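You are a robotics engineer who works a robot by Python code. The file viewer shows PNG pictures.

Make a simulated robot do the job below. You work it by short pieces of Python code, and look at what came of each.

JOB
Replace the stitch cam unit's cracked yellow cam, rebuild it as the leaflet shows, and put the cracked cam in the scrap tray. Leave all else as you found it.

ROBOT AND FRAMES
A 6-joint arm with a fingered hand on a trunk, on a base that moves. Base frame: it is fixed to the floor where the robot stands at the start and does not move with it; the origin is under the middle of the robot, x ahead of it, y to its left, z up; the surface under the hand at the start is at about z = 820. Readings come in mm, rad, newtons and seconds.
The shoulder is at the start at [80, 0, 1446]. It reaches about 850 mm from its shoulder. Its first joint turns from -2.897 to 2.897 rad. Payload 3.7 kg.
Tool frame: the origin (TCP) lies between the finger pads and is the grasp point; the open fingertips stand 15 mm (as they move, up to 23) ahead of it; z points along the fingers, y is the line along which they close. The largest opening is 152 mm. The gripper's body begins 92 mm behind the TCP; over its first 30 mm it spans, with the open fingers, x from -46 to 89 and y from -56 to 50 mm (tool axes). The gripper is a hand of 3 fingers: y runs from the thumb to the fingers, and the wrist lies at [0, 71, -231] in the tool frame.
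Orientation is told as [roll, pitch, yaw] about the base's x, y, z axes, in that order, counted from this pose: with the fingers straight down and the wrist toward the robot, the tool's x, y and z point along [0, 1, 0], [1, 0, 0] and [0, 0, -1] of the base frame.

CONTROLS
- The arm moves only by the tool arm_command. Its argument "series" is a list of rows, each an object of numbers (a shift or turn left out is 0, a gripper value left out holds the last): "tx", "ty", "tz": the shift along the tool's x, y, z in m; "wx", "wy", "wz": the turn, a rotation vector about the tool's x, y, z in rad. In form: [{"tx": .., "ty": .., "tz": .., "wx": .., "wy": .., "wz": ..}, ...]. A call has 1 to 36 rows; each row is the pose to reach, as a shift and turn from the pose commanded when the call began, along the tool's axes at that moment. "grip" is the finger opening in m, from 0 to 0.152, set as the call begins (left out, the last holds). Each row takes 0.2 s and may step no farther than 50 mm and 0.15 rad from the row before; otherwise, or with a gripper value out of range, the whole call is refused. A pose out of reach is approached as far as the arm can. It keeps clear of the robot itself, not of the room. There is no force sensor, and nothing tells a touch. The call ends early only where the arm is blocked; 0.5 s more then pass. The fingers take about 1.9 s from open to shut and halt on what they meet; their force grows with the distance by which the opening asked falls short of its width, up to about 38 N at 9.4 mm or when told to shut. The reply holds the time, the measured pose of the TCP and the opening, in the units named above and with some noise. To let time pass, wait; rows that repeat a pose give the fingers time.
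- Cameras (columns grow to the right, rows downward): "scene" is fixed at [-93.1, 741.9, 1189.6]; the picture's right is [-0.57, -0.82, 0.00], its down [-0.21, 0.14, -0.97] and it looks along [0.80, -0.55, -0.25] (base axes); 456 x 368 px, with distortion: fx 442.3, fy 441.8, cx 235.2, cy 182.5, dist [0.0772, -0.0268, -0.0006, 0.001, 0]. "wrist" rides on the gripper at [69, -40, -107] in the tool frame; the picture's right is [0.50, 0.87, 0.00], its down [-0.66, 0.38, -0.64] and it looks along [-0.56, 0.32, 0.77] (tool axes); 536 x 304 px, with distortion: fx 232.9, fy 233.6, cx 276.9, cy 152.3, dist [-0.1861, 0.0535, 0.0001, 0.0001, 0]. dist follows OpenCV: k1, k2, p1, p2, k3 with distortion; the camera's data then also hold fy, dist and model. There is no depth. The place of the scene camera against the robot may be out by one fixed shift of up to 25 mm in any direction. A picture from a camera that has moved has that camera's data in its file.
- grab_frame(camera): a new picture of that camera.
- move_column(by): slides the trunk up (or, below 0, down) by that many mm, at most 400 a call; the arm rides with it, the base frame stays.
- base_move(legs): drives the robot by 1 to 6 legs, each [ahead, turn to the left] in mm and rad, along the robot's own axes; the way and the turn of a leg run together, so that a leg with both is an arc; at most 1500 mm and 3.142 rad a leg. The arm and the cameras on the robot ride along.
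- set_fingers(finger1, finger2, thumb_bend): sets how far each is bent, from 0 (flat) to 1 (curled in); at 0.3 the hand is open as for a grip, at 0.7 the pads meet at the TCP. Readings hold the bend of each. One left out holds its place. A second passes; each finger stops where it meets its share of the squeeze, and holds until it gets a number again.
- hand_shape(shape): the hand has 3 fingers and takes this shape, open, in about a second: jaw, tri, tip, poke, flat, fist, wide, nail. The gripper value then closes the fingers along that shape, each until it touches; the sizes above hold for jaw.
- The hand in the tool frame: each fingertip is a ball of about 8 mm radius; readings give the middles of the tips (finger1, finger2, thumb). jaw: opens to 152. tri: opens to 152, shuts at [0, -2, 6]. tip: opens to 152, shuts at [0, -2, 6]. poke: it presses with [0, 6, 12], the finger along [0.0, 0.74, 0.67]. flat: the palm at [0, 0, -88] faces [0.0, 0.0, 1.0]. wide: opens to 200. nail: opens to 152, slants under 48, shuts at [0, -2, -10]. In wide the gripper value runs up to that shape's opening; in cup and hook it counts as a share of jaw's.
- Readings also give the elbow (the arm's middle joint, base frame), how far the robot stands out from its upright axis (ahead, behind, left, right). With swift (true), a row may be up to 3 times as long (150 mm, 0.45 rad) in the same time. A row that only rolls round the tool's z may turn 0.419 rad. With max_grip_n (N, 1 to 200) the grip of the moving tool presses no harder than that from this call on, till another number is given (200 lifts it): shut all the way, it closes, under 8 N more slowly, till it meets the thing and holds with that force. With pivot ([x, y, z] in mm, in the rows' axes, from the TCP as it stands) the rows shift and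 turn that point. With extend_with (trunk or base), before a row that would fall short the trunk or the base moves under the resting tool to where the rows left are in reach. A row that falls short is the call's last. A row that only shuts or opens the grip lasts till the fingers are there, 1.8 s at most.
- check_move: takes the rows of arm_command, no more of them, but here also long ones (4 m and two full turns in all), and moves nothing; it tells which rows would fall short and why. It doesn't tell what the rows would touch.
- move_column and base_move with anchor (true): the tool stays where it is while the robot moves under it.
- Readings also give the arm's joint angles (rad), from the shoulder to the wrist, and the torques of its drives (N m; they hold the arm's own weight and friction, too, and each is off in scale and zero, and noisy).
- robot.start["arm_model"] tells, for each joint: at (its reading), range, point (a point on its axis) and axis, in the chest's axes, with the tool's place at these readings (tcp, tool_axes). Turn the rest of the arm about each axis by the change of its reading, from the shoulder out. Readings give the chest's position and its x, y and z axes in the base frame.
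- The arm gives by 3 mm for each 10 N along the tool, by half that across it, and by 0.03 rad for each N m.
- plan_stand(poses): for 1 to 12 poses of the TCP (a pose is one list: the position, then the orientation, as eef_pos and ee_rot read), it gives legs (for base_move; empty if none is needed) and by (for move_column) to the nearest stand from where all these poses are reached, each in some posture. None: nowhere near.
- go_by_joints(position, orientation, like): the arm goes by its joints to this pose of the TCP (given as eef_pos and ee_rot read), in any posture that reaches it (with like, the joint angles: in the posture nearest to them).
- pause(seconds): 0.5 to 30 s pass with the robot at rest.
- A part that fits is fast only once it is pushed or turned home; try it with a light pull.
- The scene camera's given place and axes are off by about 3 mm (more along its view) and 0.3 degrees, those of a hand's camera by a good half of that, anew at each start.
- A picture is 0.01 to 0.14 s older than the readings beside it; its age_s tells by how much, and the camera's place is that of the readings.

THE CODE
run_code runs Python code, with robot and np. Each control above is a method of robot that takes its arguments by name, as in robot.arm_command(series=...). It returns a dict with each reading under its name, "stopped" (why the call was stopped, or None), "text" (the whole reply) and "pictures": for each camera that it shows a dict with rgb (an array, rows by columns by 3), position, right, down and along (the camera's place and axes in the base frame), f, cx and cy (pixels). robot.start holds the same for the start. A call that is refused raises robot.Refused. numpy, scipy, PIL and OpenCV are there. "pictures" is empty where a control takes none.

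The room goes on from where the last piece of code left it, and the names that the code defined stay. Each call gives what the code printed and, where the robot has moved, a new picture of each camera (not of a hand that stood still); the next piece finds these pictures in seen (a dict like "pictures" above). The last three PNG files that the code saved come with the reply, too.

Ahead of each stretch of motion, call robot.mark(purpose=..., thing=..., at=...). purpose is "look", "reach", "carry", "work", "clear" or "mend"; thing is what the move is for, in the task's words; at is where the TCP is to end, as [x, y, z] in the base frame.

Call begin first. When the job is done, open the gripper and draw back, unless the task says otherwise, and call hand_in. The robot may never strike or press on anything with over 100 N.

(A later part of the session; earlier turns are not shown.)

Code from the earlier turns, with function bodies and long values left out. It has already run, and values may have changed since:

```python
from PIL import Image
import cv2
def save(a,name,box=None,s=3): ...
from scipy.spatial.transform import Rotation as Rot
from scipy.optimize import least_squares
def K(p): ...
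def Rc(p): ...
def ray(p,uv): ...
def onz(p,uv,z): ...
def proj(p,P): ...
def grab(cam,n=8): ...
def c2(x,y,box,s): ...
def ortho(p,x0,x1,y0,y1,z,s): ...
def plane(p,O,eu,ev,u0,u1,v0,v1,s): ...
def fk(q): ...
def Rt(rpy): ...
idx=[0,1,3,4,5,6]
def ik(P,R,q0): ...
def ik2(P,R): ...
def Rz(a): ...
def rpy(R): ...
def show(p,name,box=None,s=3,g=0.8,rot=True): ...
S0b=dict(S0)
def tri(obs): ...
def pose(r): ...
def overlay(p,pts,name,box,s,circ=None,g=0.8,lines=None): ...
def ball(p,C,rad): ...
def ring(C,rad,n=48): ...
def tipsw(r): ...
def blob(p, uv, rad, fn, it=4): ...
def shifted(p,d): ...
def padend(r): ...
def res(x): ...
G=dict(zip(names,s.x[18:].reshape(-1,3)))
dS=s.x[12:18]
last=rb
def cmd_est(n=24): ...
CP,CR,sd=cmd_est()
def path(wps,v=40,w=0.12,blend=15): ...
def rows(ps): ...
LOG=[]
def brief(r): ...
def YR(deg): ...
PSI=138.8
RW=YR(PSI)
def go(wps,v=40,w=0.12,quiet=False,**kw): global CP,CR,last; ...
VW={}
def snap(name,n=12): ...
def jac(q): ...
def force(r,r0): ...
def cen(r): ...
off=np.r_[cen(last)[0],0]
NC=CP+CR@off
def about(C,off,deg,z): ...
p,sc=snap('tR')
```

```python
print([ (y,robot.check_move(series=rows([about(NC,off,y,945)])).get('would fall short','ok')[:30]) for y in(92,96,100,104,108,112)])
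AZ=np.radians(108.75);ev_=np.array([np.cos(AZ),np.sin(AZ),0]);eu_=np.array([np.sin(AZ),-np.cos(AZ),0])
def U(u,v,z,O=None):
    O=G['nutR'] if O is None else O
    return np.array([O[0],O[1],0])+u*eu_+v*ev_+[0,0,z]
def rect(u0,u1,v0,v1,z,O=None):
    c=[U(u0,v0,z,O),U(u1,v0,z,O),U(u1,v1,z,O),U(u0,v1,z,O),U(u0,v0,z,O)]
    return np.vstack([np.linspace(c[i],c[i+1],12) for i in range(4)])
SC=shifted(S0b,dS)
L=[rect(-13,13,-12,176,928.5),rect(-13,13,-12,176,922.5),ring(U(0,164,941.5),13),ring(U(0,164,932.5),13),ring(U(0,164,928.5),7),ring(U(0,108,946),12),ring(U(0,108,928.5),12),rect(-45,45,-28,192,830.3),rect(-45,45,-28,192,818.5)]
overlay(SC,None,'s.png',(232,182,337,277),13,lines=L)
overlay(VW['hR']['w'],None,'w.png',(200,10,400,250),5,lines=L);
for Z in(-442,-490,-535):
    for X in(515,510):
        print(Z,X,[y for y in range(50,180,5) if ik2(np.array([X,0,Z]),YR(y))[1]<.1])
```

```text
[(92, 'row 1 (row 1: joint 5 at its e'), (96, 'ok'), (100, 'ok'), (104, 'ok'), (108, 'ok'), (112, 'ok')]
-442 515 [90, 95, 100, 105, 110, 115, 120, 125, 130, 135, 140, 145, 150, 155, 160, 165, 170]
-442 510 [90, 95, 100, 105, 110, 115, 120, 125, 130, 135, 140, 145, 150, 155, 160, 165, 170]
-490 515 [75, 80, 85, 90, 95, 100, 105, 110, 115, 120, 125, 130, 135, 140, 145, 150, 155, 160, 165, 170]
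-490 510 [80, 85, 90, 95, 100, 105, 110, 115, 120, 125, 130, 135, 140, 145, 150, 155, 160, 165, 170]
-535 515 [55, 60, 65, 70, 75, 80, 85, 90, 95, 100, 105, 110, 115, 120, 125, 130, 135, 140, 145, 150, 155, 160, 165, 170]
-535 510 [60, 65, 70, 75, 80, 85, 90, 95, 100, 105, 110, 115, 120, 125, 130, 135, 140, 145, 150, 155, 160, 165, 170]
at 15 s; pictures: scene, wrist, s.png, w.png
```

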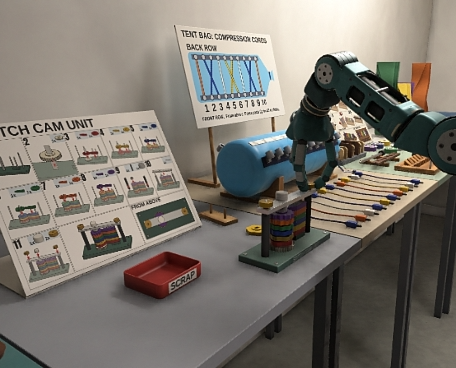

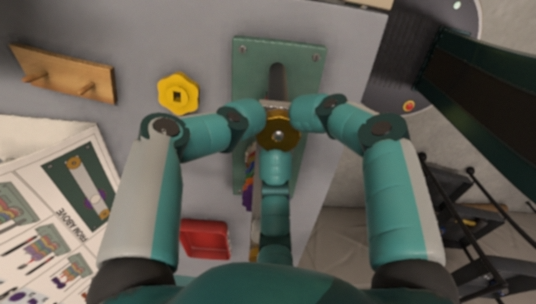

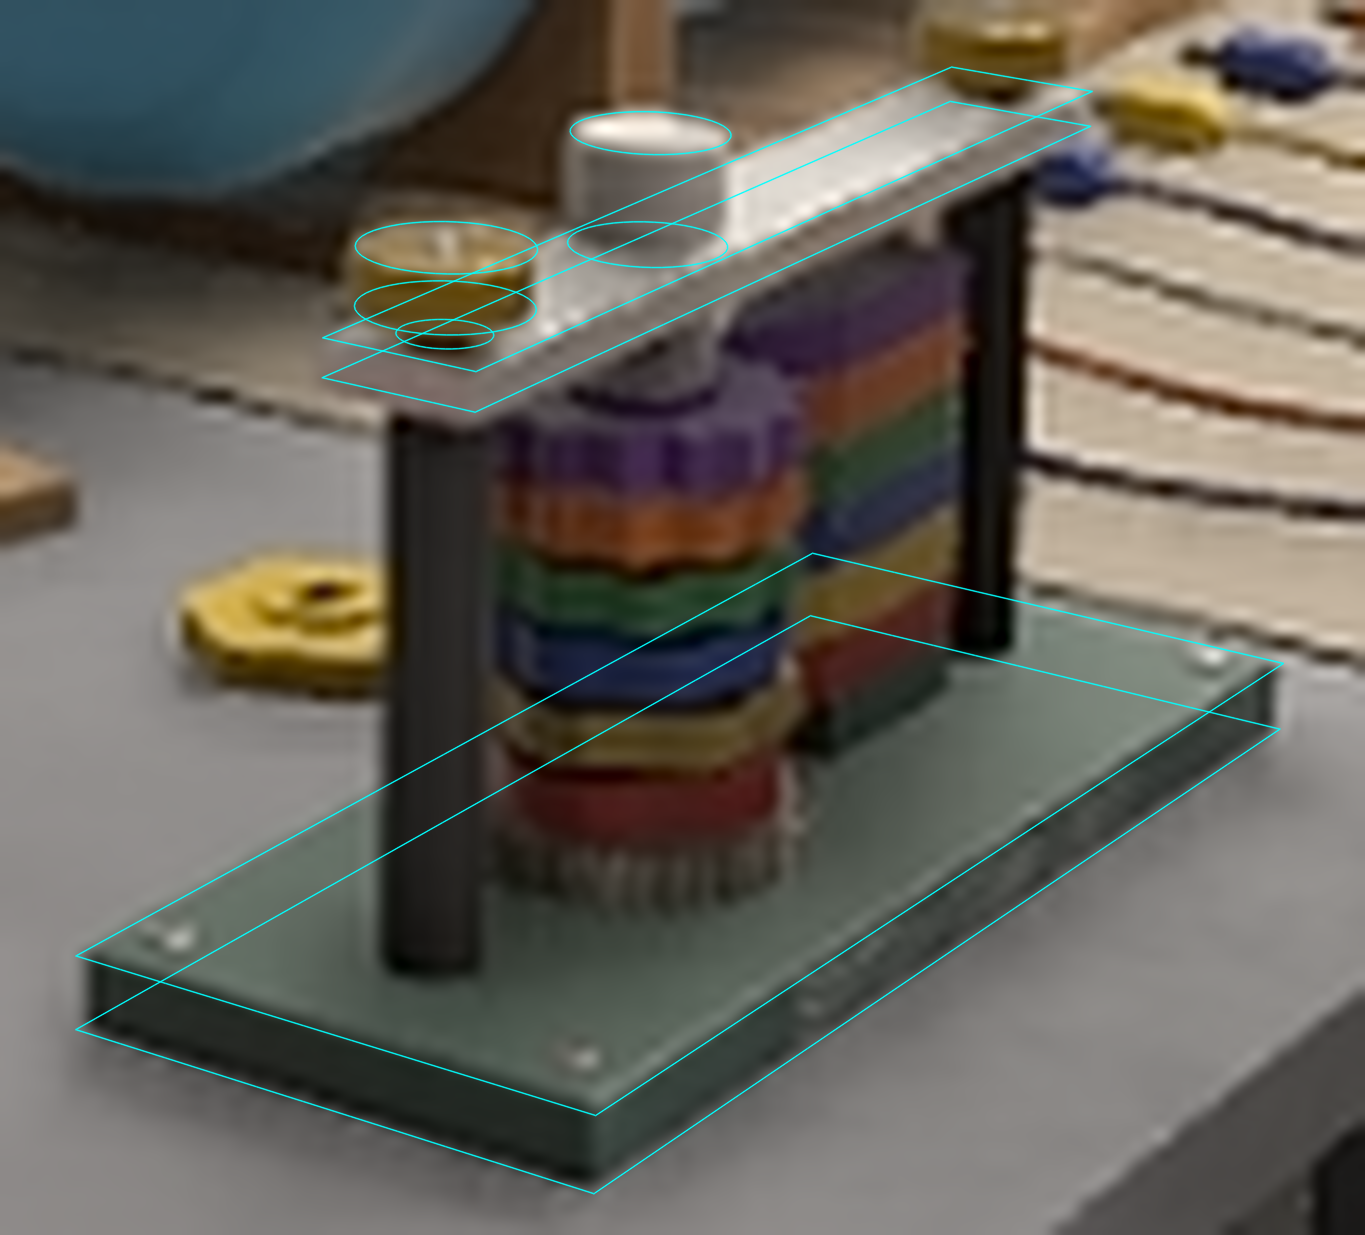

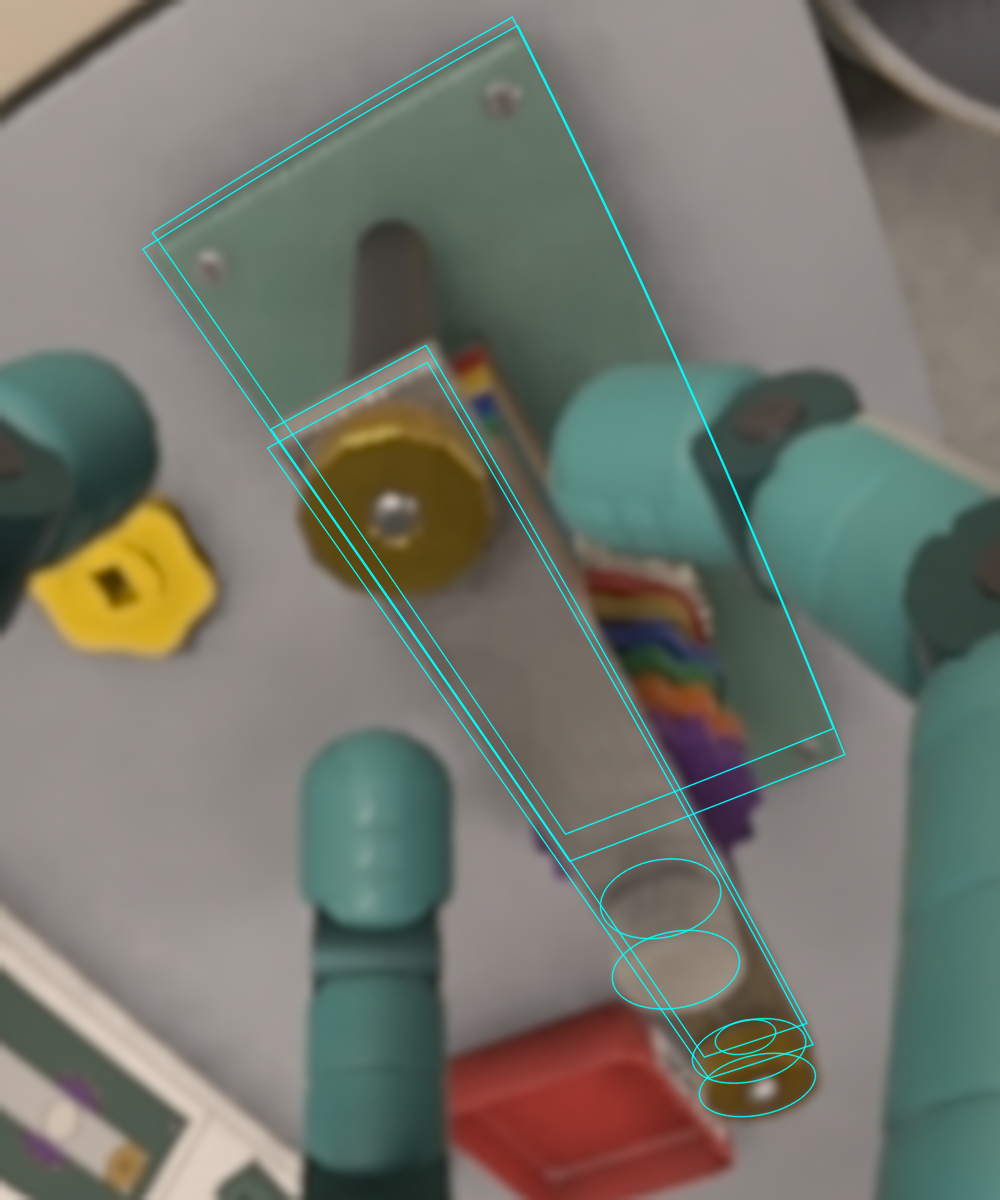

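```python
def run(ps,quiet=True,**kw):
    global CP,CR,last
    rs=rows(ps)
    for d in rs:
        for k in d:
            if abs(d[k])<1e-9: d[k]=0.0
    c=robot.check_move(series=rs)
    if c.get('would fall short'): raise Exception(c['text'])
    r=robot.arm_command(series=rs,**kw);last=r
    if r['stopped']: print('STOPPED',r['text']);CP,CR,_=cmd_est()
    else: CP,CR=np.array(ps[-1][0],float),ps[-1][1]
    LOG.append((CP.copy(),CR.copy(),{k:v for k,v in r.items() if k!='pictures'}))
    if not quiet: brief(r)
    return r
NR=np.array([597.7,91.2])
def P3(xy,z): return np.array([xy[0],xy[1],z],float)
r=run([(CP,CR)]+path([(P3(NR,943.3),YR(167),8),(P3(NR,943.3),YR(99))],w=0.145),grip=0.038,quiet=False)
p,sc=snap('oR1');show(p,'w0.png',(196,60,356,220),5)
r=run([(CP,CR)],grip=0,max_grip_n=15,quiet=False);print(cen(r));r0=r
p,sc=snap('gR1');show(p,'w1.png',(196,60,356,220),5)
```

```text
t 18.4 stop None eef [599.1, 90.5, 943.6] err [ 1.4 -0.7  0.3] rot [-0.004, 0.006, 1.726] w 37.6 
  tips [[23.8, 14.7, 5.6], [-24.2, 13.8, 5.7], [0.1, -27.0, 5.4]] 
  tq [0.12, 16.88, 0.37, 5.25, -0.28, 0.22, -0.13] q [0.01, 0.456, 0.0, 1.548, -0.773, -1.976, -1.763]
t 19.8 stop None eef [598.0, 89.9, 944.2] err [ 0.3 -1.3  0.9] rot [0.0, 0.002, 1.727] w 23.4 
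  tips [[18.2, 11.5, 5.0], [-15.6, 8.7, 6.1], [-0.3, -17.4, 4.9]] 
  tq [-0.67, 16.89, 0.25, 5.09, -0.1, -0.04, 0.0] q [0.014, 0.457, 0.0, 1.545, -0.771, -1.979, -1.768]
(array([2.12, 1.53]), np.float64(18.931124895557684))
at 20 s; pictures: scene, wrist, w0.png, w1.png
```

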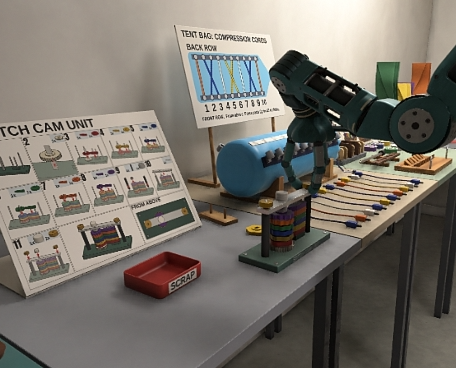

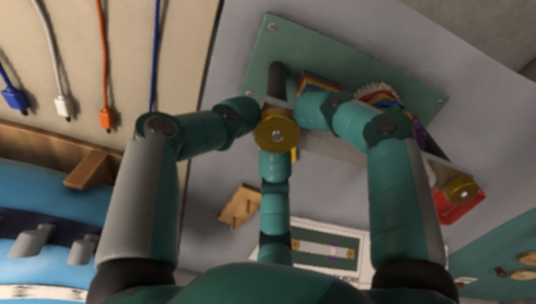

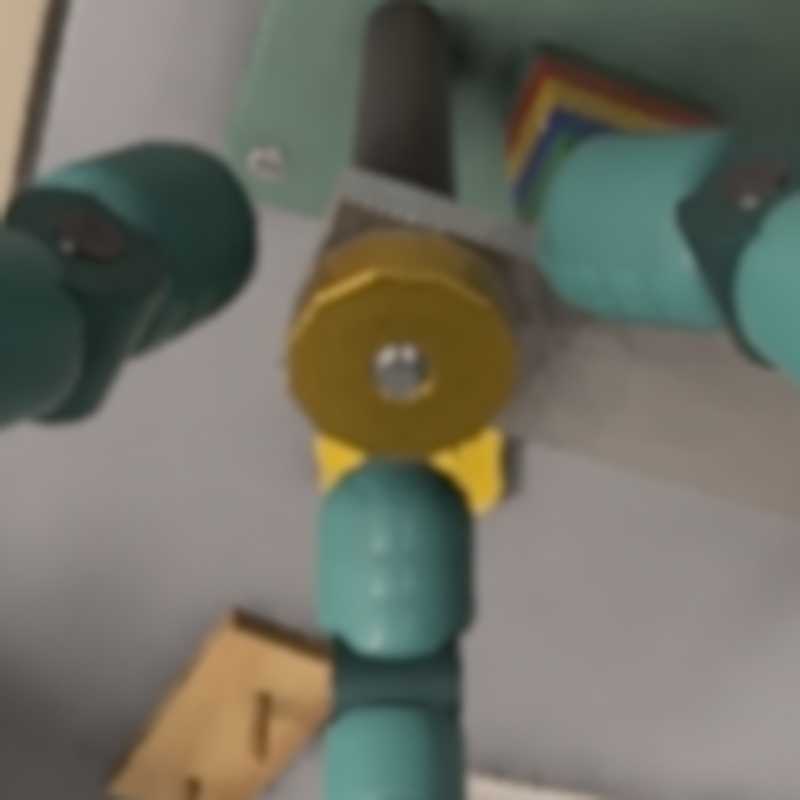

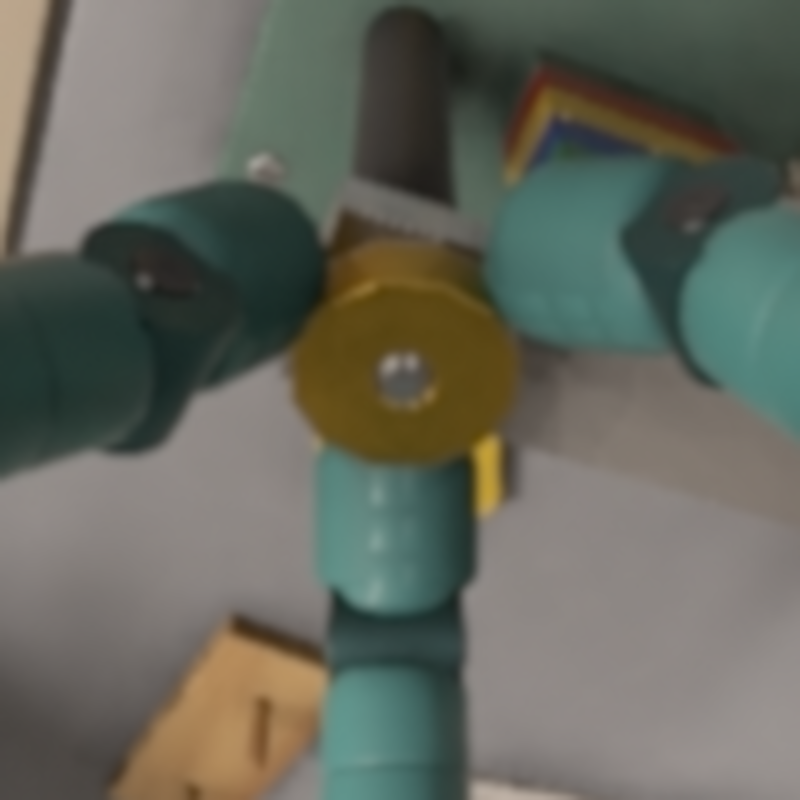

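```python
r=run(path([(P3(NR,946.3),YR(179))],w=0.145),quiet=False);print(force(r,r0))
p,sc=snap('tR1');show(p,'w1.png',(196,60,356,220),5);show(sc,'s.png',(250,150,350,230),10)
```

```text
t 22.3 stop None eef [597.6, 97.3, 947.1] err [-0.1  6.1  0.8] rot [-0.009, 0.0, 3.116] w 22.1 
  tips [[19.9, 12.0, 6.8], [-11.2, 5.7, 3.6], [0.1, -16.2, 3.8]] 
  tq [6.4, 12.85, 0.04, 5.06, -1.99, 0.46, -1.03] q [0.141, 0.264, 0.0, 1.878, -0.113, -1.452, -2.978]
[ 4.42 -9.93 -6.42]
at 22 s; pictures: scene, wrist, w1.png, s.png
```

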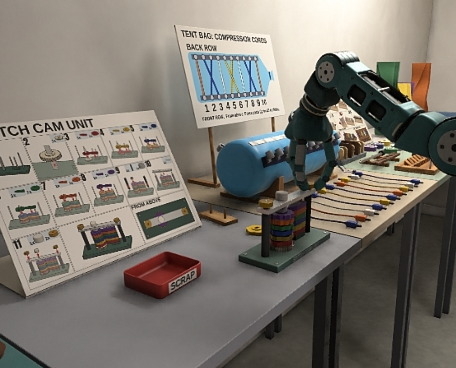

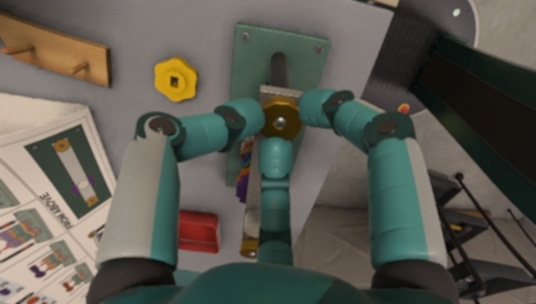

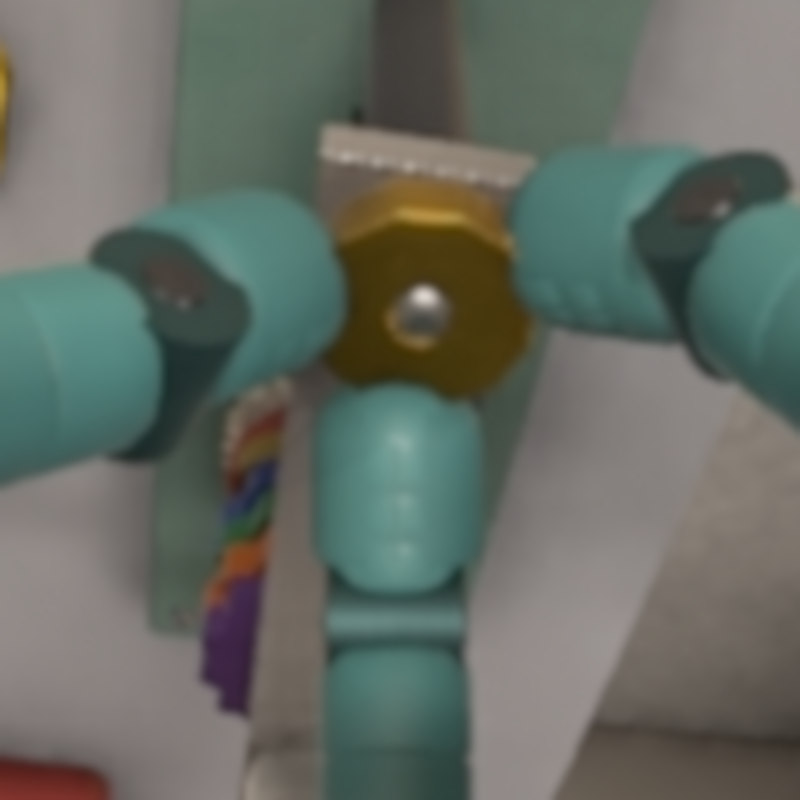

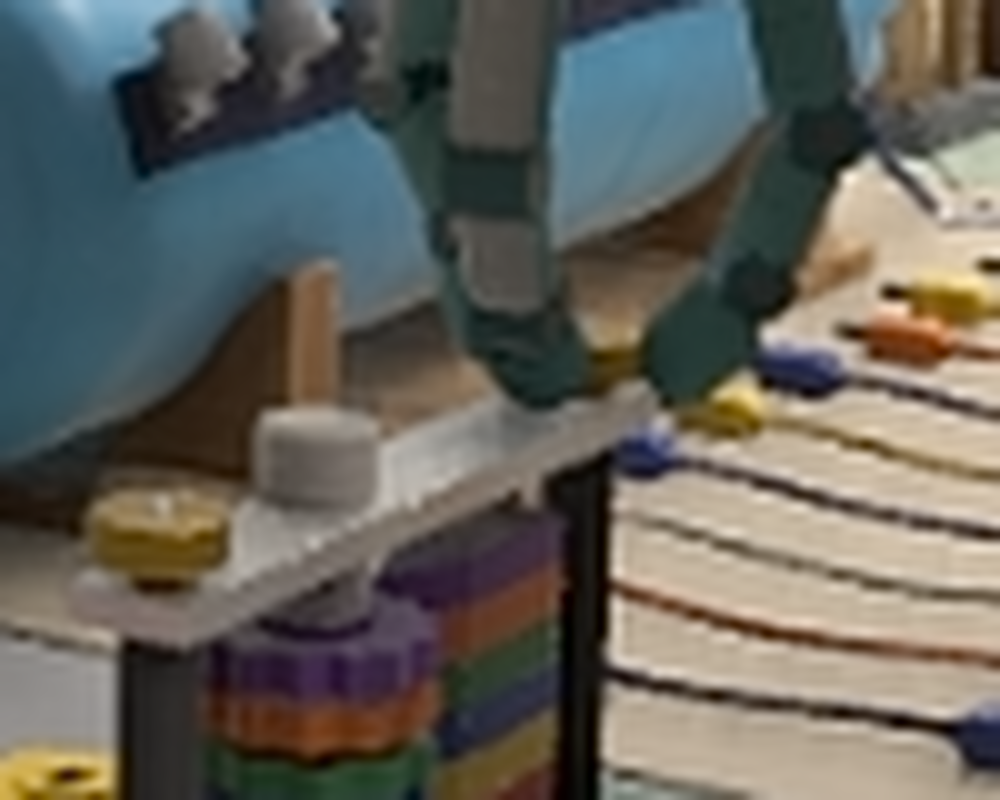

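```python
r=run([(CP,CR)]+path([(P3(NR,943.3),YR(99))],w=0.145),grip=0.038,max_grip_n=200,quiet=False)
p,sc=snap('oR2')
def topview(p,C,rad=18,s=12):
    xs=np.arange(rad,-rad,-1/s);X,Y=np.meshgrid(xs,xs,indexing='ij')
    uv=proj(p,np.c_[C[0]+X.ravel(),C[1]+Y.ravel(),np.full(X.size,C[2])]).reshape(X.shape+(2,)).astype(np.float32)
    return cv2.remap(p['rgb'].astype(np.float32),uv[...,0],uv[...,1],cv2.INTER_CUBIC)
def gold(im): return (im[...,0]-im[...,2])/(im[...,0]+im[...,2]+10)
ims=[topview(VW[k]['w'],[599,89.5,941]) for k in('aR','oR1','oR2')]
save(np.vstack([np.hstack(ims)*1.5,np.hstack([np.repeat(gold(i)[...,None],3,2)*330 for i in ims])]),'w.png',None,1)
a=np.hstack([VW[k]['w']['rgb'][100:170,236:316] for k in('oR1','oR2')]);save(a*1.4,'w2.png',None,9)
a=np.hstack([VW[k]['s']['rgb'][165:205,285:335] for k in('hR','oR1','oR2')]);save(a*1.4,'w3.png',None,10)
```

```text
t 25.7 stop None eef [598.4, 90.8, 943.8] err [ 0.7 -0.4  0.5] rot [-0.008, 0.006, 1.72] w 39.1 
  tips [[23.4, 13.9, 6.3], [-24.0, 14.2, 5.7], [-0.2, -27.1, 6.3]] 
  tq [0.07, 16.92, 0.58, 5.21, -0.31, 0.06, -0.06] q [0.012, 0.454, 0.0, 1.55, -0.775, -1.981, -1.758]
at 26 s; pictures: scene, wrist, w.png, w2.png, w3.png
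```

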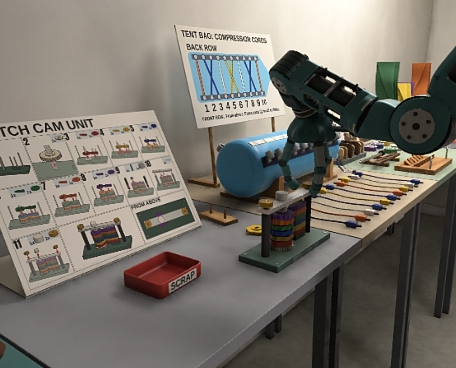

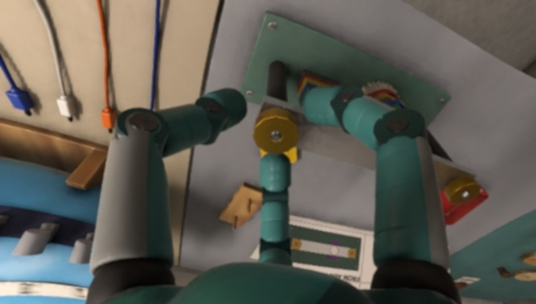

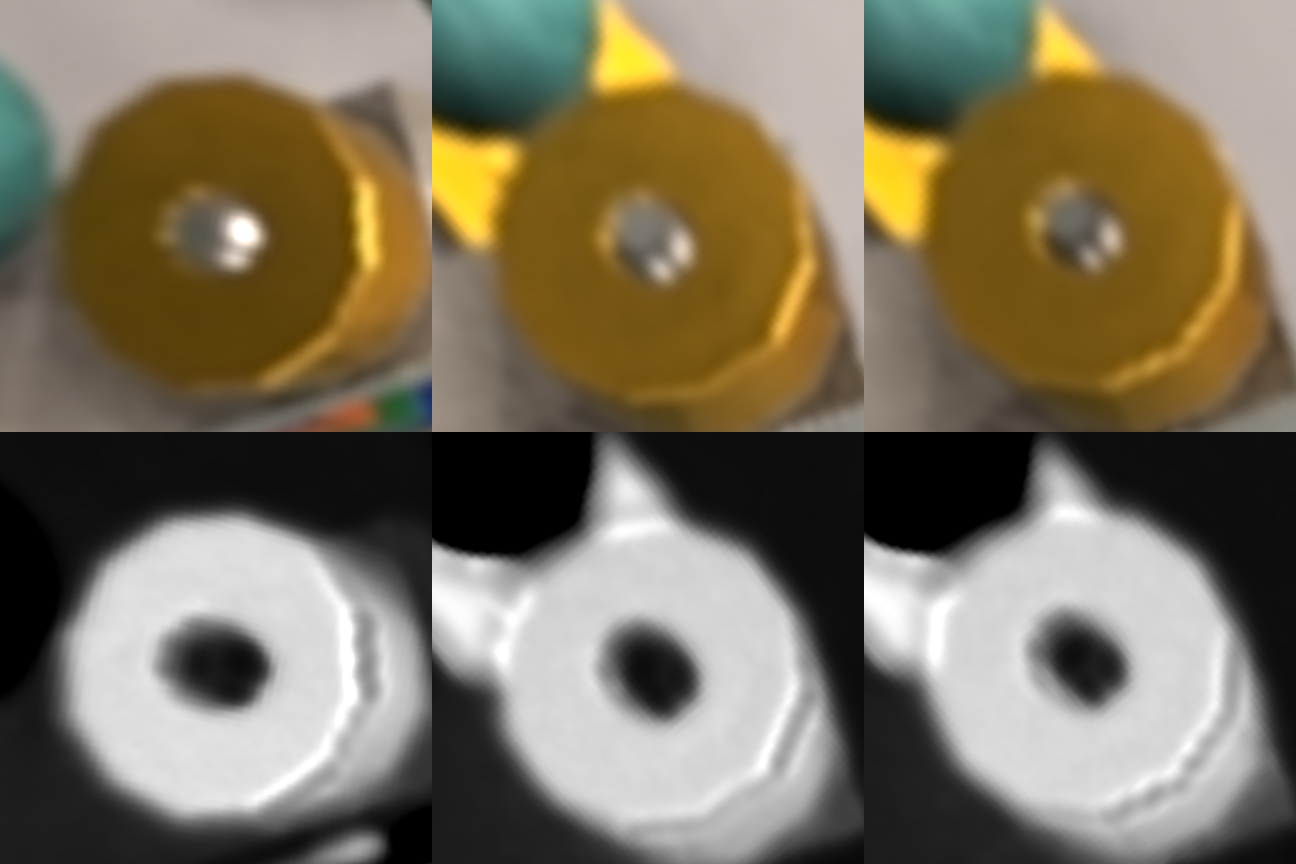

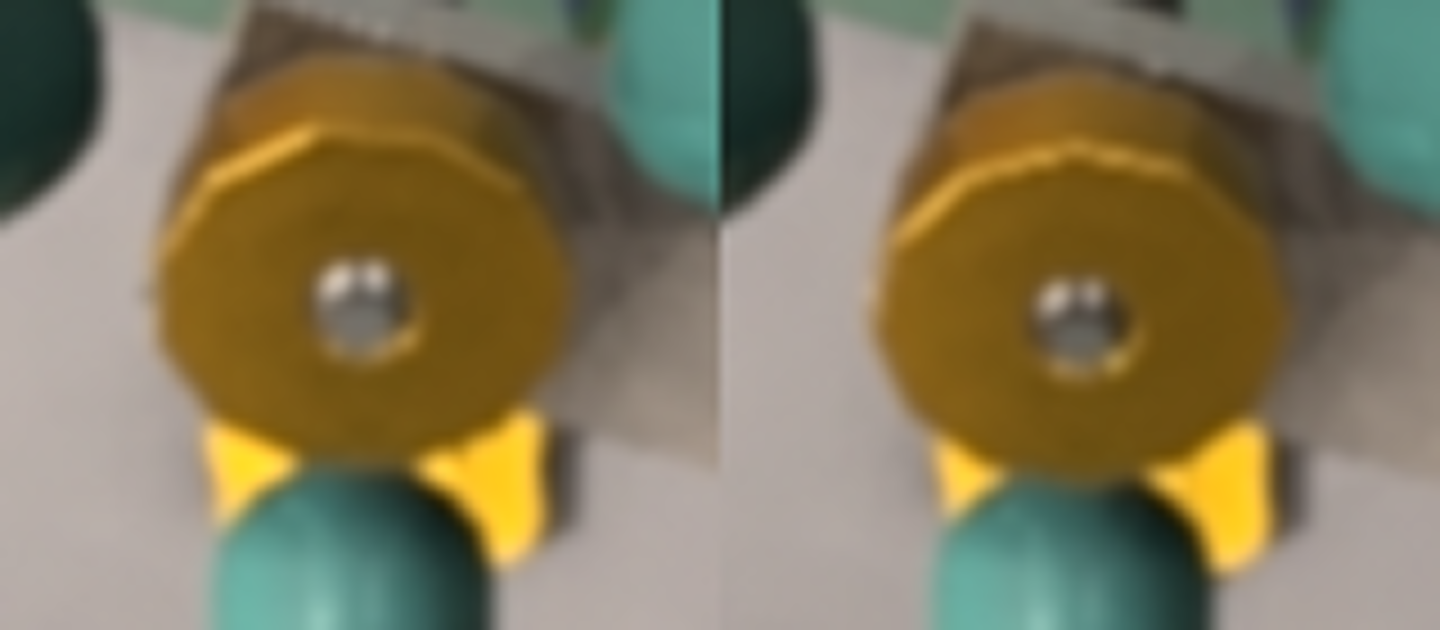

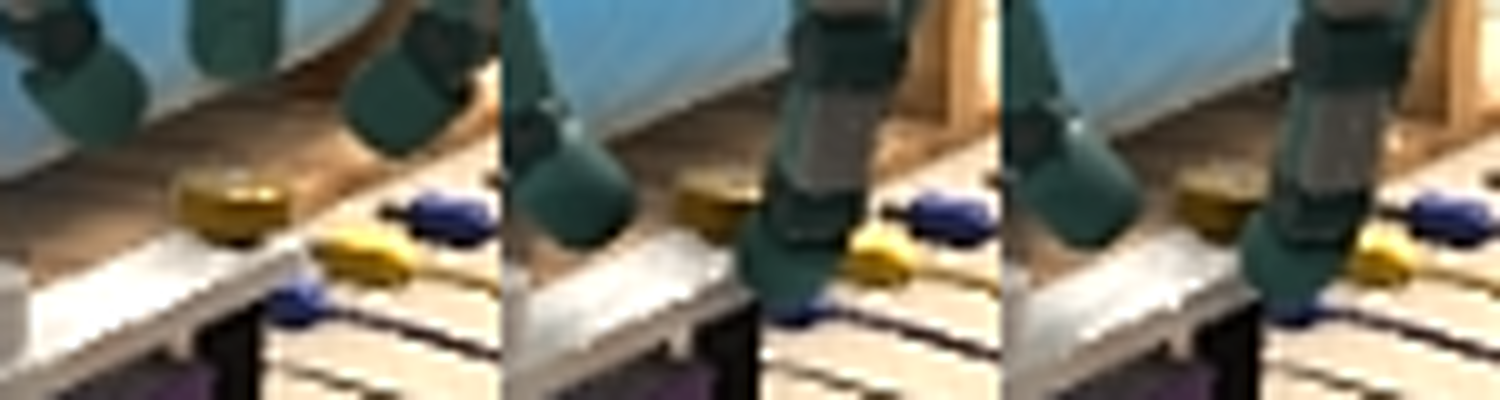

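```python
from scipy.ndimage import map_coordinates, gaussian_filter
def nutfit(p,C0,skip=()):
    # edge of the top face (away from the camera side), fit of a 12-gon; returns centre on plane z, phase
    C=np.array(C0,float);g=gold(p['rgb']);caz=np.arctan2(*(p['position']-C)[1::-1])
    pts=[]
    lum=p['rgb'].sum(2)
    for it in range(2):
        pts=[]
        for a in np.radians(np.arange(-180,180,3)):
            d=np.array([np.cos(a+caz),np.sin(a+caz),0]);rr=np.arange(10.5,15.5,0.05);uv=proj(p,C+rr[:,None]*d)
            if abs(a)<np.radians(50):
                v=map_coordinates(lum,uv.T[::-1],order=3);k=np.argmax(v[:70]);pts.append((C+(rr[k])*d,1))
            elif np.radians(85)<abs(a)<np.radians(125):
                v=map_coordinates(g,uv.T[::-1],order=3);k=np.argmin(np.gradient(v));pts.append((C+rr[k]*d,0))
        P=np.array([q[0] for q in pts])[:,:2];ty=np.array([q[1] for q in pts])
        def f(x):
            d=P-x[:2];an=np.arctan2(d[:,1],d[:,0]);b=(an-x[2])%(np.pi/6)-np.pi/12
            return np.hypot(*d.T)*np.cos(b)-np.where(ty,x[3],x[4])
        s=min([least_squares(f,[C[0],C[1],ph,12.3,12.7],loss='soft_l1',f_scale=.1) for ph in np.radians([0,10,20])],key=lambda s:s.cost)
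        C[:2]=s.x[:2]
    return C,np.degrees(s.x[2])%30,s.x[3:],caz
def reg(a,b,box):
    A=a[box[1]:box[3],box[0]:box[2]]
    yy,xx=np.mgrid[box[1]:box[3],box[0]:box[2]]
    def f(x):
        B=np.stack([map_coordinates(b[...,c],[yy+x[1],xx+x[0]],order=3) for c in range(3)],-1)
        return (A-x[2]*B-x[3]).ravel()
    return least_squares(f,[0.1,0.1,1,0],loss='soft_l1',f_scale=5).x
a,b=VW['oR1']['w']['rgb'],VW['oR2']['w']['rgb']
print('stud',reg(a,b,(271,128,282,135)),'bridge end',reg(a,b,(260,92,290,104)),'bridge edge',reg(a,b,(303,145,325,160)),'nut sides',reg(a,b,(248,125,304,146)))
for k in('aR','oR1','oR2'):
    p=VW[k]['w'];C,ph,rad,caz=nutfit(p,[599,89.5,941]);print(k,C,ph,rad,proj(p,C))
a,b,c=[VW[k]['s']['rgb'] for k in('hR','oR1','oR2')]
print(reg(a,b,(301,180,308,190)),reg(b,c,(301,180,308,190)))
```

```text
stud [-0.26  1.76  1.07  7.35] bridge end [0.04 1.92 1.03 1.64] bridge edge [ 0.01  1.28  1.05 -0.87] nut sides [-0.03  1.8   1.03  0.76]
aR [597.54  89.76 941.  ] 19.016551425096488 [12.93 12.42] [[277.12 135.36]]
oR1 [596.56  89.1  941.  ] 22.55311280541689 [12.49 12.75] [[275.91 133.15]]
oR2 [597.82  89.52 941.  ] 10.885889965873188 [12.66 12.64] [[275.65 135.56]]
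[-0.35 -0.14  0.94  7.75] [-0.06 -0.1   0.98  1.97]
at 26 s; pictures: none, as the robot has not moved
```

```python
r=run([(CP,CR)],grip=0.019,quiet=False);print(cen(r));r0=r
p,sc=snap('gR2');show(p,'w0.png',(196,60,356,220),5)
r=run(path([(P3(NR,945.3),YR(178))],w=0.145),quiet=False);print(force(r,r0),cen(r))
p,sc=snap('tR2');show(p,'w1.png',(196,60,356,220),5);show(sc,'s.png',(250,150,350,230),10)
```

```text
t 27.0 stop None eef [598.8, 89.2, 942.6] err [ 1.1 -2.  -0.7] rot [-0.001, 0.005, 1.727] w 21.2 
  tips [[18.2, 9.8, 6.1], [-16.7, 10.1, 6.3], [0.8, -17.2, 6.2]] 
  tq [-1.2, 17.57, 0.58, 5.15, -0.04, 0.39, 0.03] q [0.012, 0.457, 0.0, 1.543, -0.773, -1.977, -1.766]
(array([0.67, 1.92]), np.float64(19.135335478197376))
t 29.5 stop None eef [600.4, 94.2, 947.6] err [2.7 3.  2.3] rot [0.002, 0.008, 3.107] w 19.9 
  tips [[18.7, 10.5, 6.2], [-14.6, 8.8, 6.4], [-0.4, -15.1, 4.9]] 
  tq [3.07, 9.78, 0.85, 4.55, -0.69, -1.02, -0.58] q [0.14, 0.267, 0.0, 1.874, -0.129, -1.445, -2.974]
[-4.82 -5.45 -5.72] (array([2.54, 2.76]), np.float64(17.866167580241335))
at 30 s; pictures: scene, wrist, w0.png, w1.png, s.png
```

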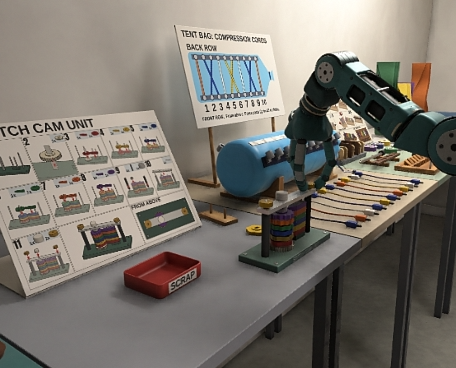

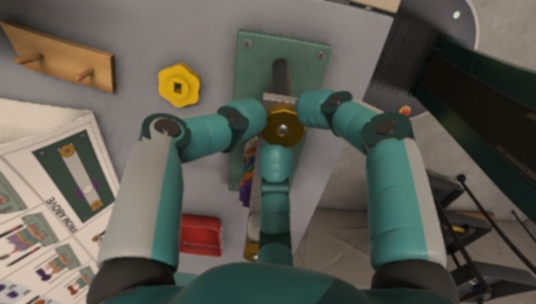

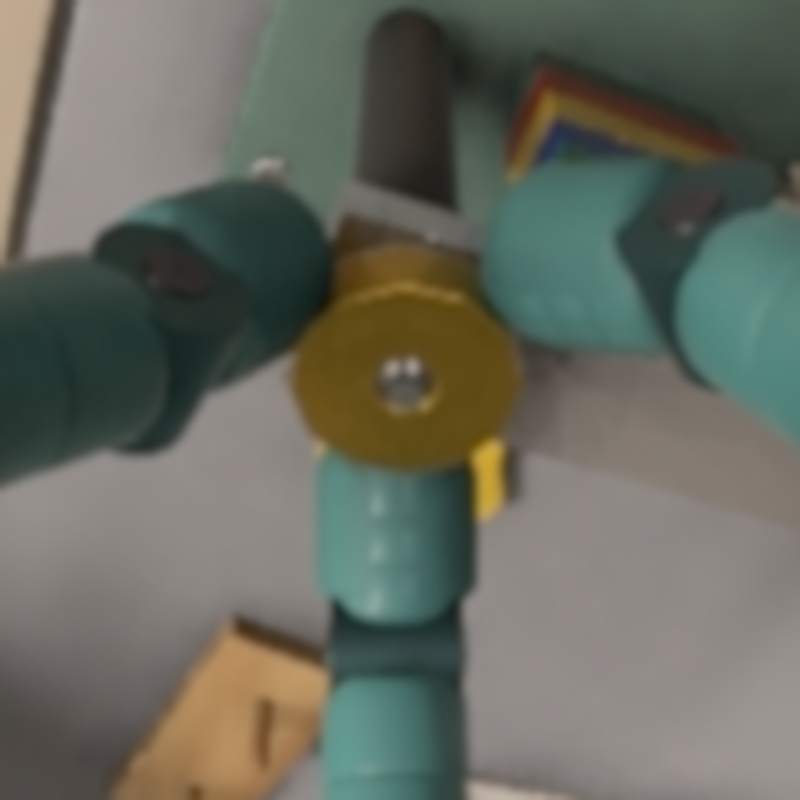

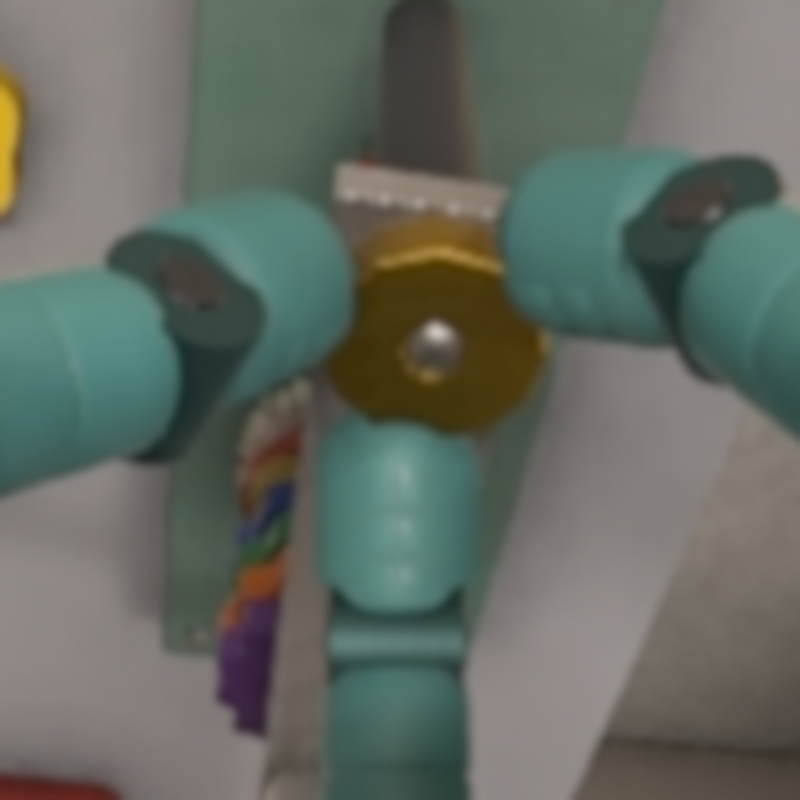

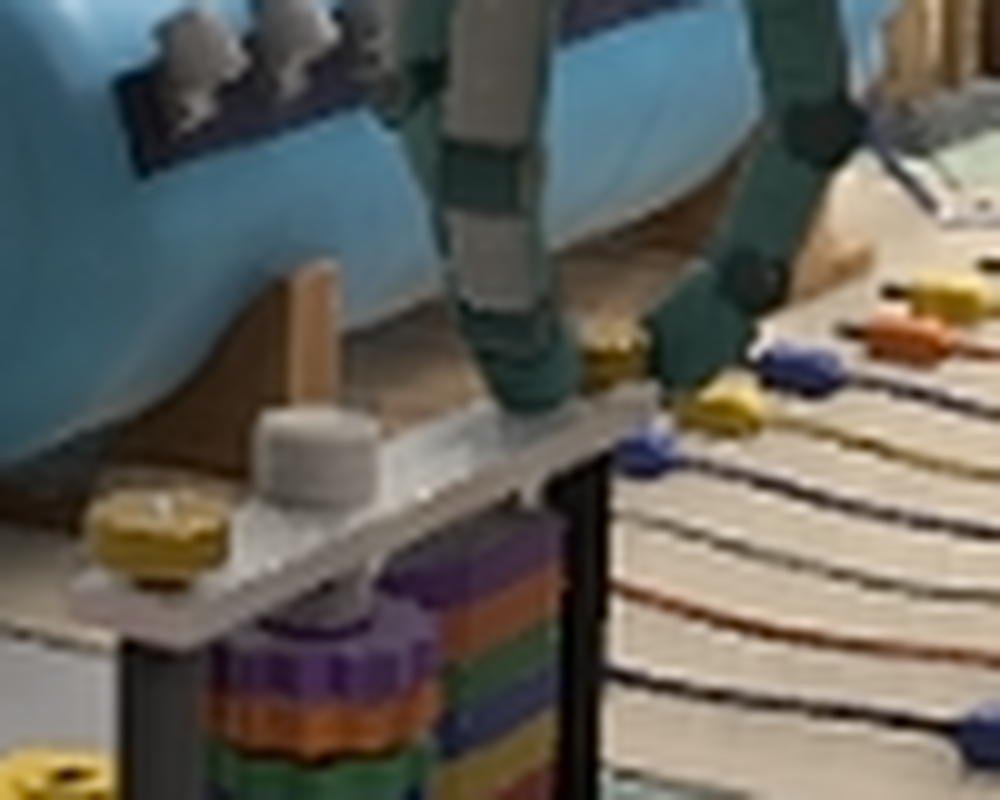

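```python
out=[]
for k in('hR','gR','gR2','tR2'):
    v=VW[k];r_=v['r'];T=tipsw(r_)
    if k=='hR':
        P,R=pose(r_);T=P+np.array([[26.8,15.5,6],[-26.8,15.5,6],[0,-32,6]])@R.T
    out.append(overlay(v['s'],T,None,(285,160,335,200),14,lines=[ball(v['s'],c,8) for c in T]+[rect(-13,13,-12,176,928)]))
Image.fromarray(np.vstack([np.hstack(out[:2]),np.hstack(out[2:])])).save('s.png')
```

```text
at 30 s; pictures: s.png
```

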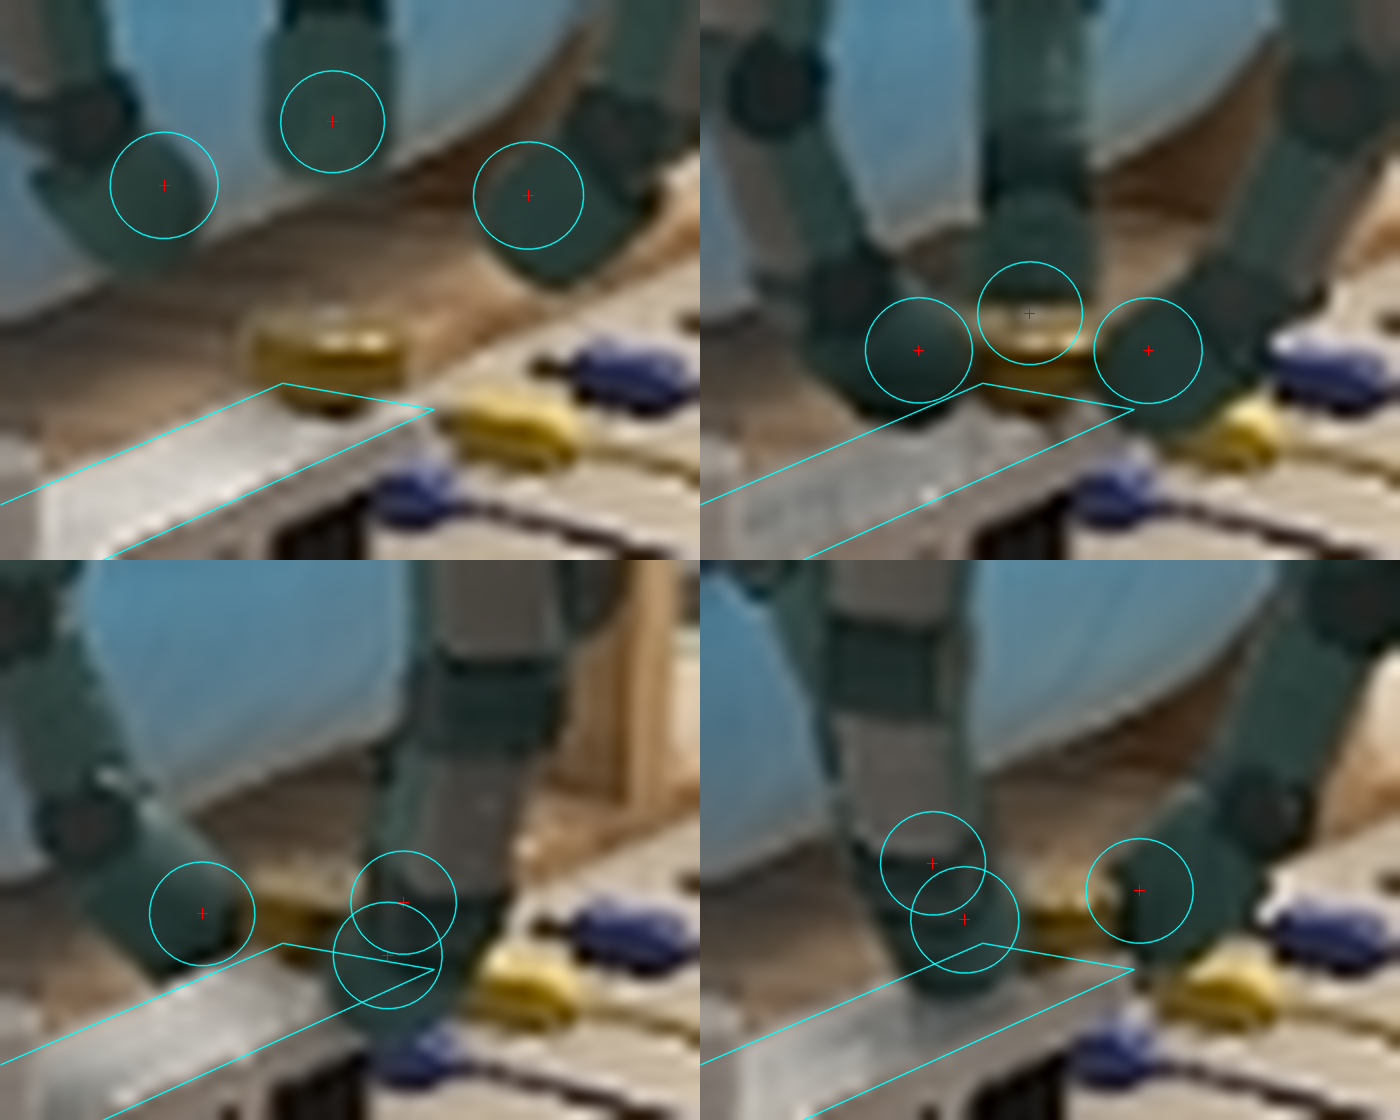

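```python
r=run([(CP,CR)]+path([(P3(NR,948.5),YR(170),8),(P3(NR,948),YR(99))],w=0.145),grip=0.038,quiet=False)
p,sc=snap('oR3');print(nutfit(p,[599,89.5,941]),reg(VW['oR1']['s']['rgb'],sc['rgb'],(301,180,308,190)))
save(np.hstack([VW[k]['w']['rgb'][100:170,236:316] for k in('oR1','oR3')])*1.4,'w2.png',None,9)
r=run([(CP,CR)],grip=0.019,quiet=False);print(cen(r));r0=r
p,sc=snap('gR3')
r=run(path([(P3(NR,950),YR(178))],w=0.145),quiet=False);print(force(r,r0),cen(r))
p,sc=snap('tR3');save(np.hstack([VW[k]['w']['rgb'][80:190,216:336] for k in('gR3','tR3')])*1.4,'w1.png',None,6);show(sc,'s.png',(250,150,350,230),10)
```

```text
t 33.0 stop None eef [598.5, 91.2, 948.5] err [0.8 0.  0.5] rot [-0.001, 0.0, 1.721] w 38.1 
  tips [[23.9, 13.4, 6.7], [-24.4, 13.9, 5.6], [-0.5, -26.9, 5.6]] 
  tq [-0.75, 16.31, 0.71, 4.84, -0.35, 0.12, -0.09] q [0.014, 0.461, 0.0, 1.559, -0.775, -1.991, -1.775]
(array([597.38,  89.1 , 941.  ]), np.float64(26.317853449620916), array([12.69, 12.69]), np.float64(-2.4876415644134267)) [-0.06 -0.18  1.02 -0.58]
t 34.3 stop None eef [596.4, 91.8, 946.9] err [-1.3  0.6 -1.1] rot [0.0, 0.003, 1.726] w 23.8 
  tips [[15.9, 9.1, 6.8], [-16.7, 9.1, 5.0], [0.2, -17.9, 5.6]] 
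  tq [0.26, 17.1, 0.68, 5.89, -0.56, 0.51, -0.06] q [0.012, 0.459, 0.0, 1.555, -0.775, -1.99, -1.775]
(array([-0.4 ,  0.51]), np.float64(18.413154637557202))
t 36.8 stop None eef [598.1, 89.9, 947.9] err [ 0.4 -1.3 -2.1] rot [0.003, -0.002, 3.105] w 24.0 
  tips [[15.5, 8.1, 4.4], [-16.7, 9.1, 5.0], [0.2, -17.9, 5.6]] 
  tq [-1.17, 20.41, 0.38, 8.64, -0.04, 2.14, -0.11] q [0.145, 0.264, 0.0, 1.878, -0.129, -1.457, -2.979]
[4.7  1.86 5.07] (array([-0.88,  0.24]), np.float64(18.136127669348923))
at 37 s; pictures: scene, wrist, w2.png, w1.png, s.png
```

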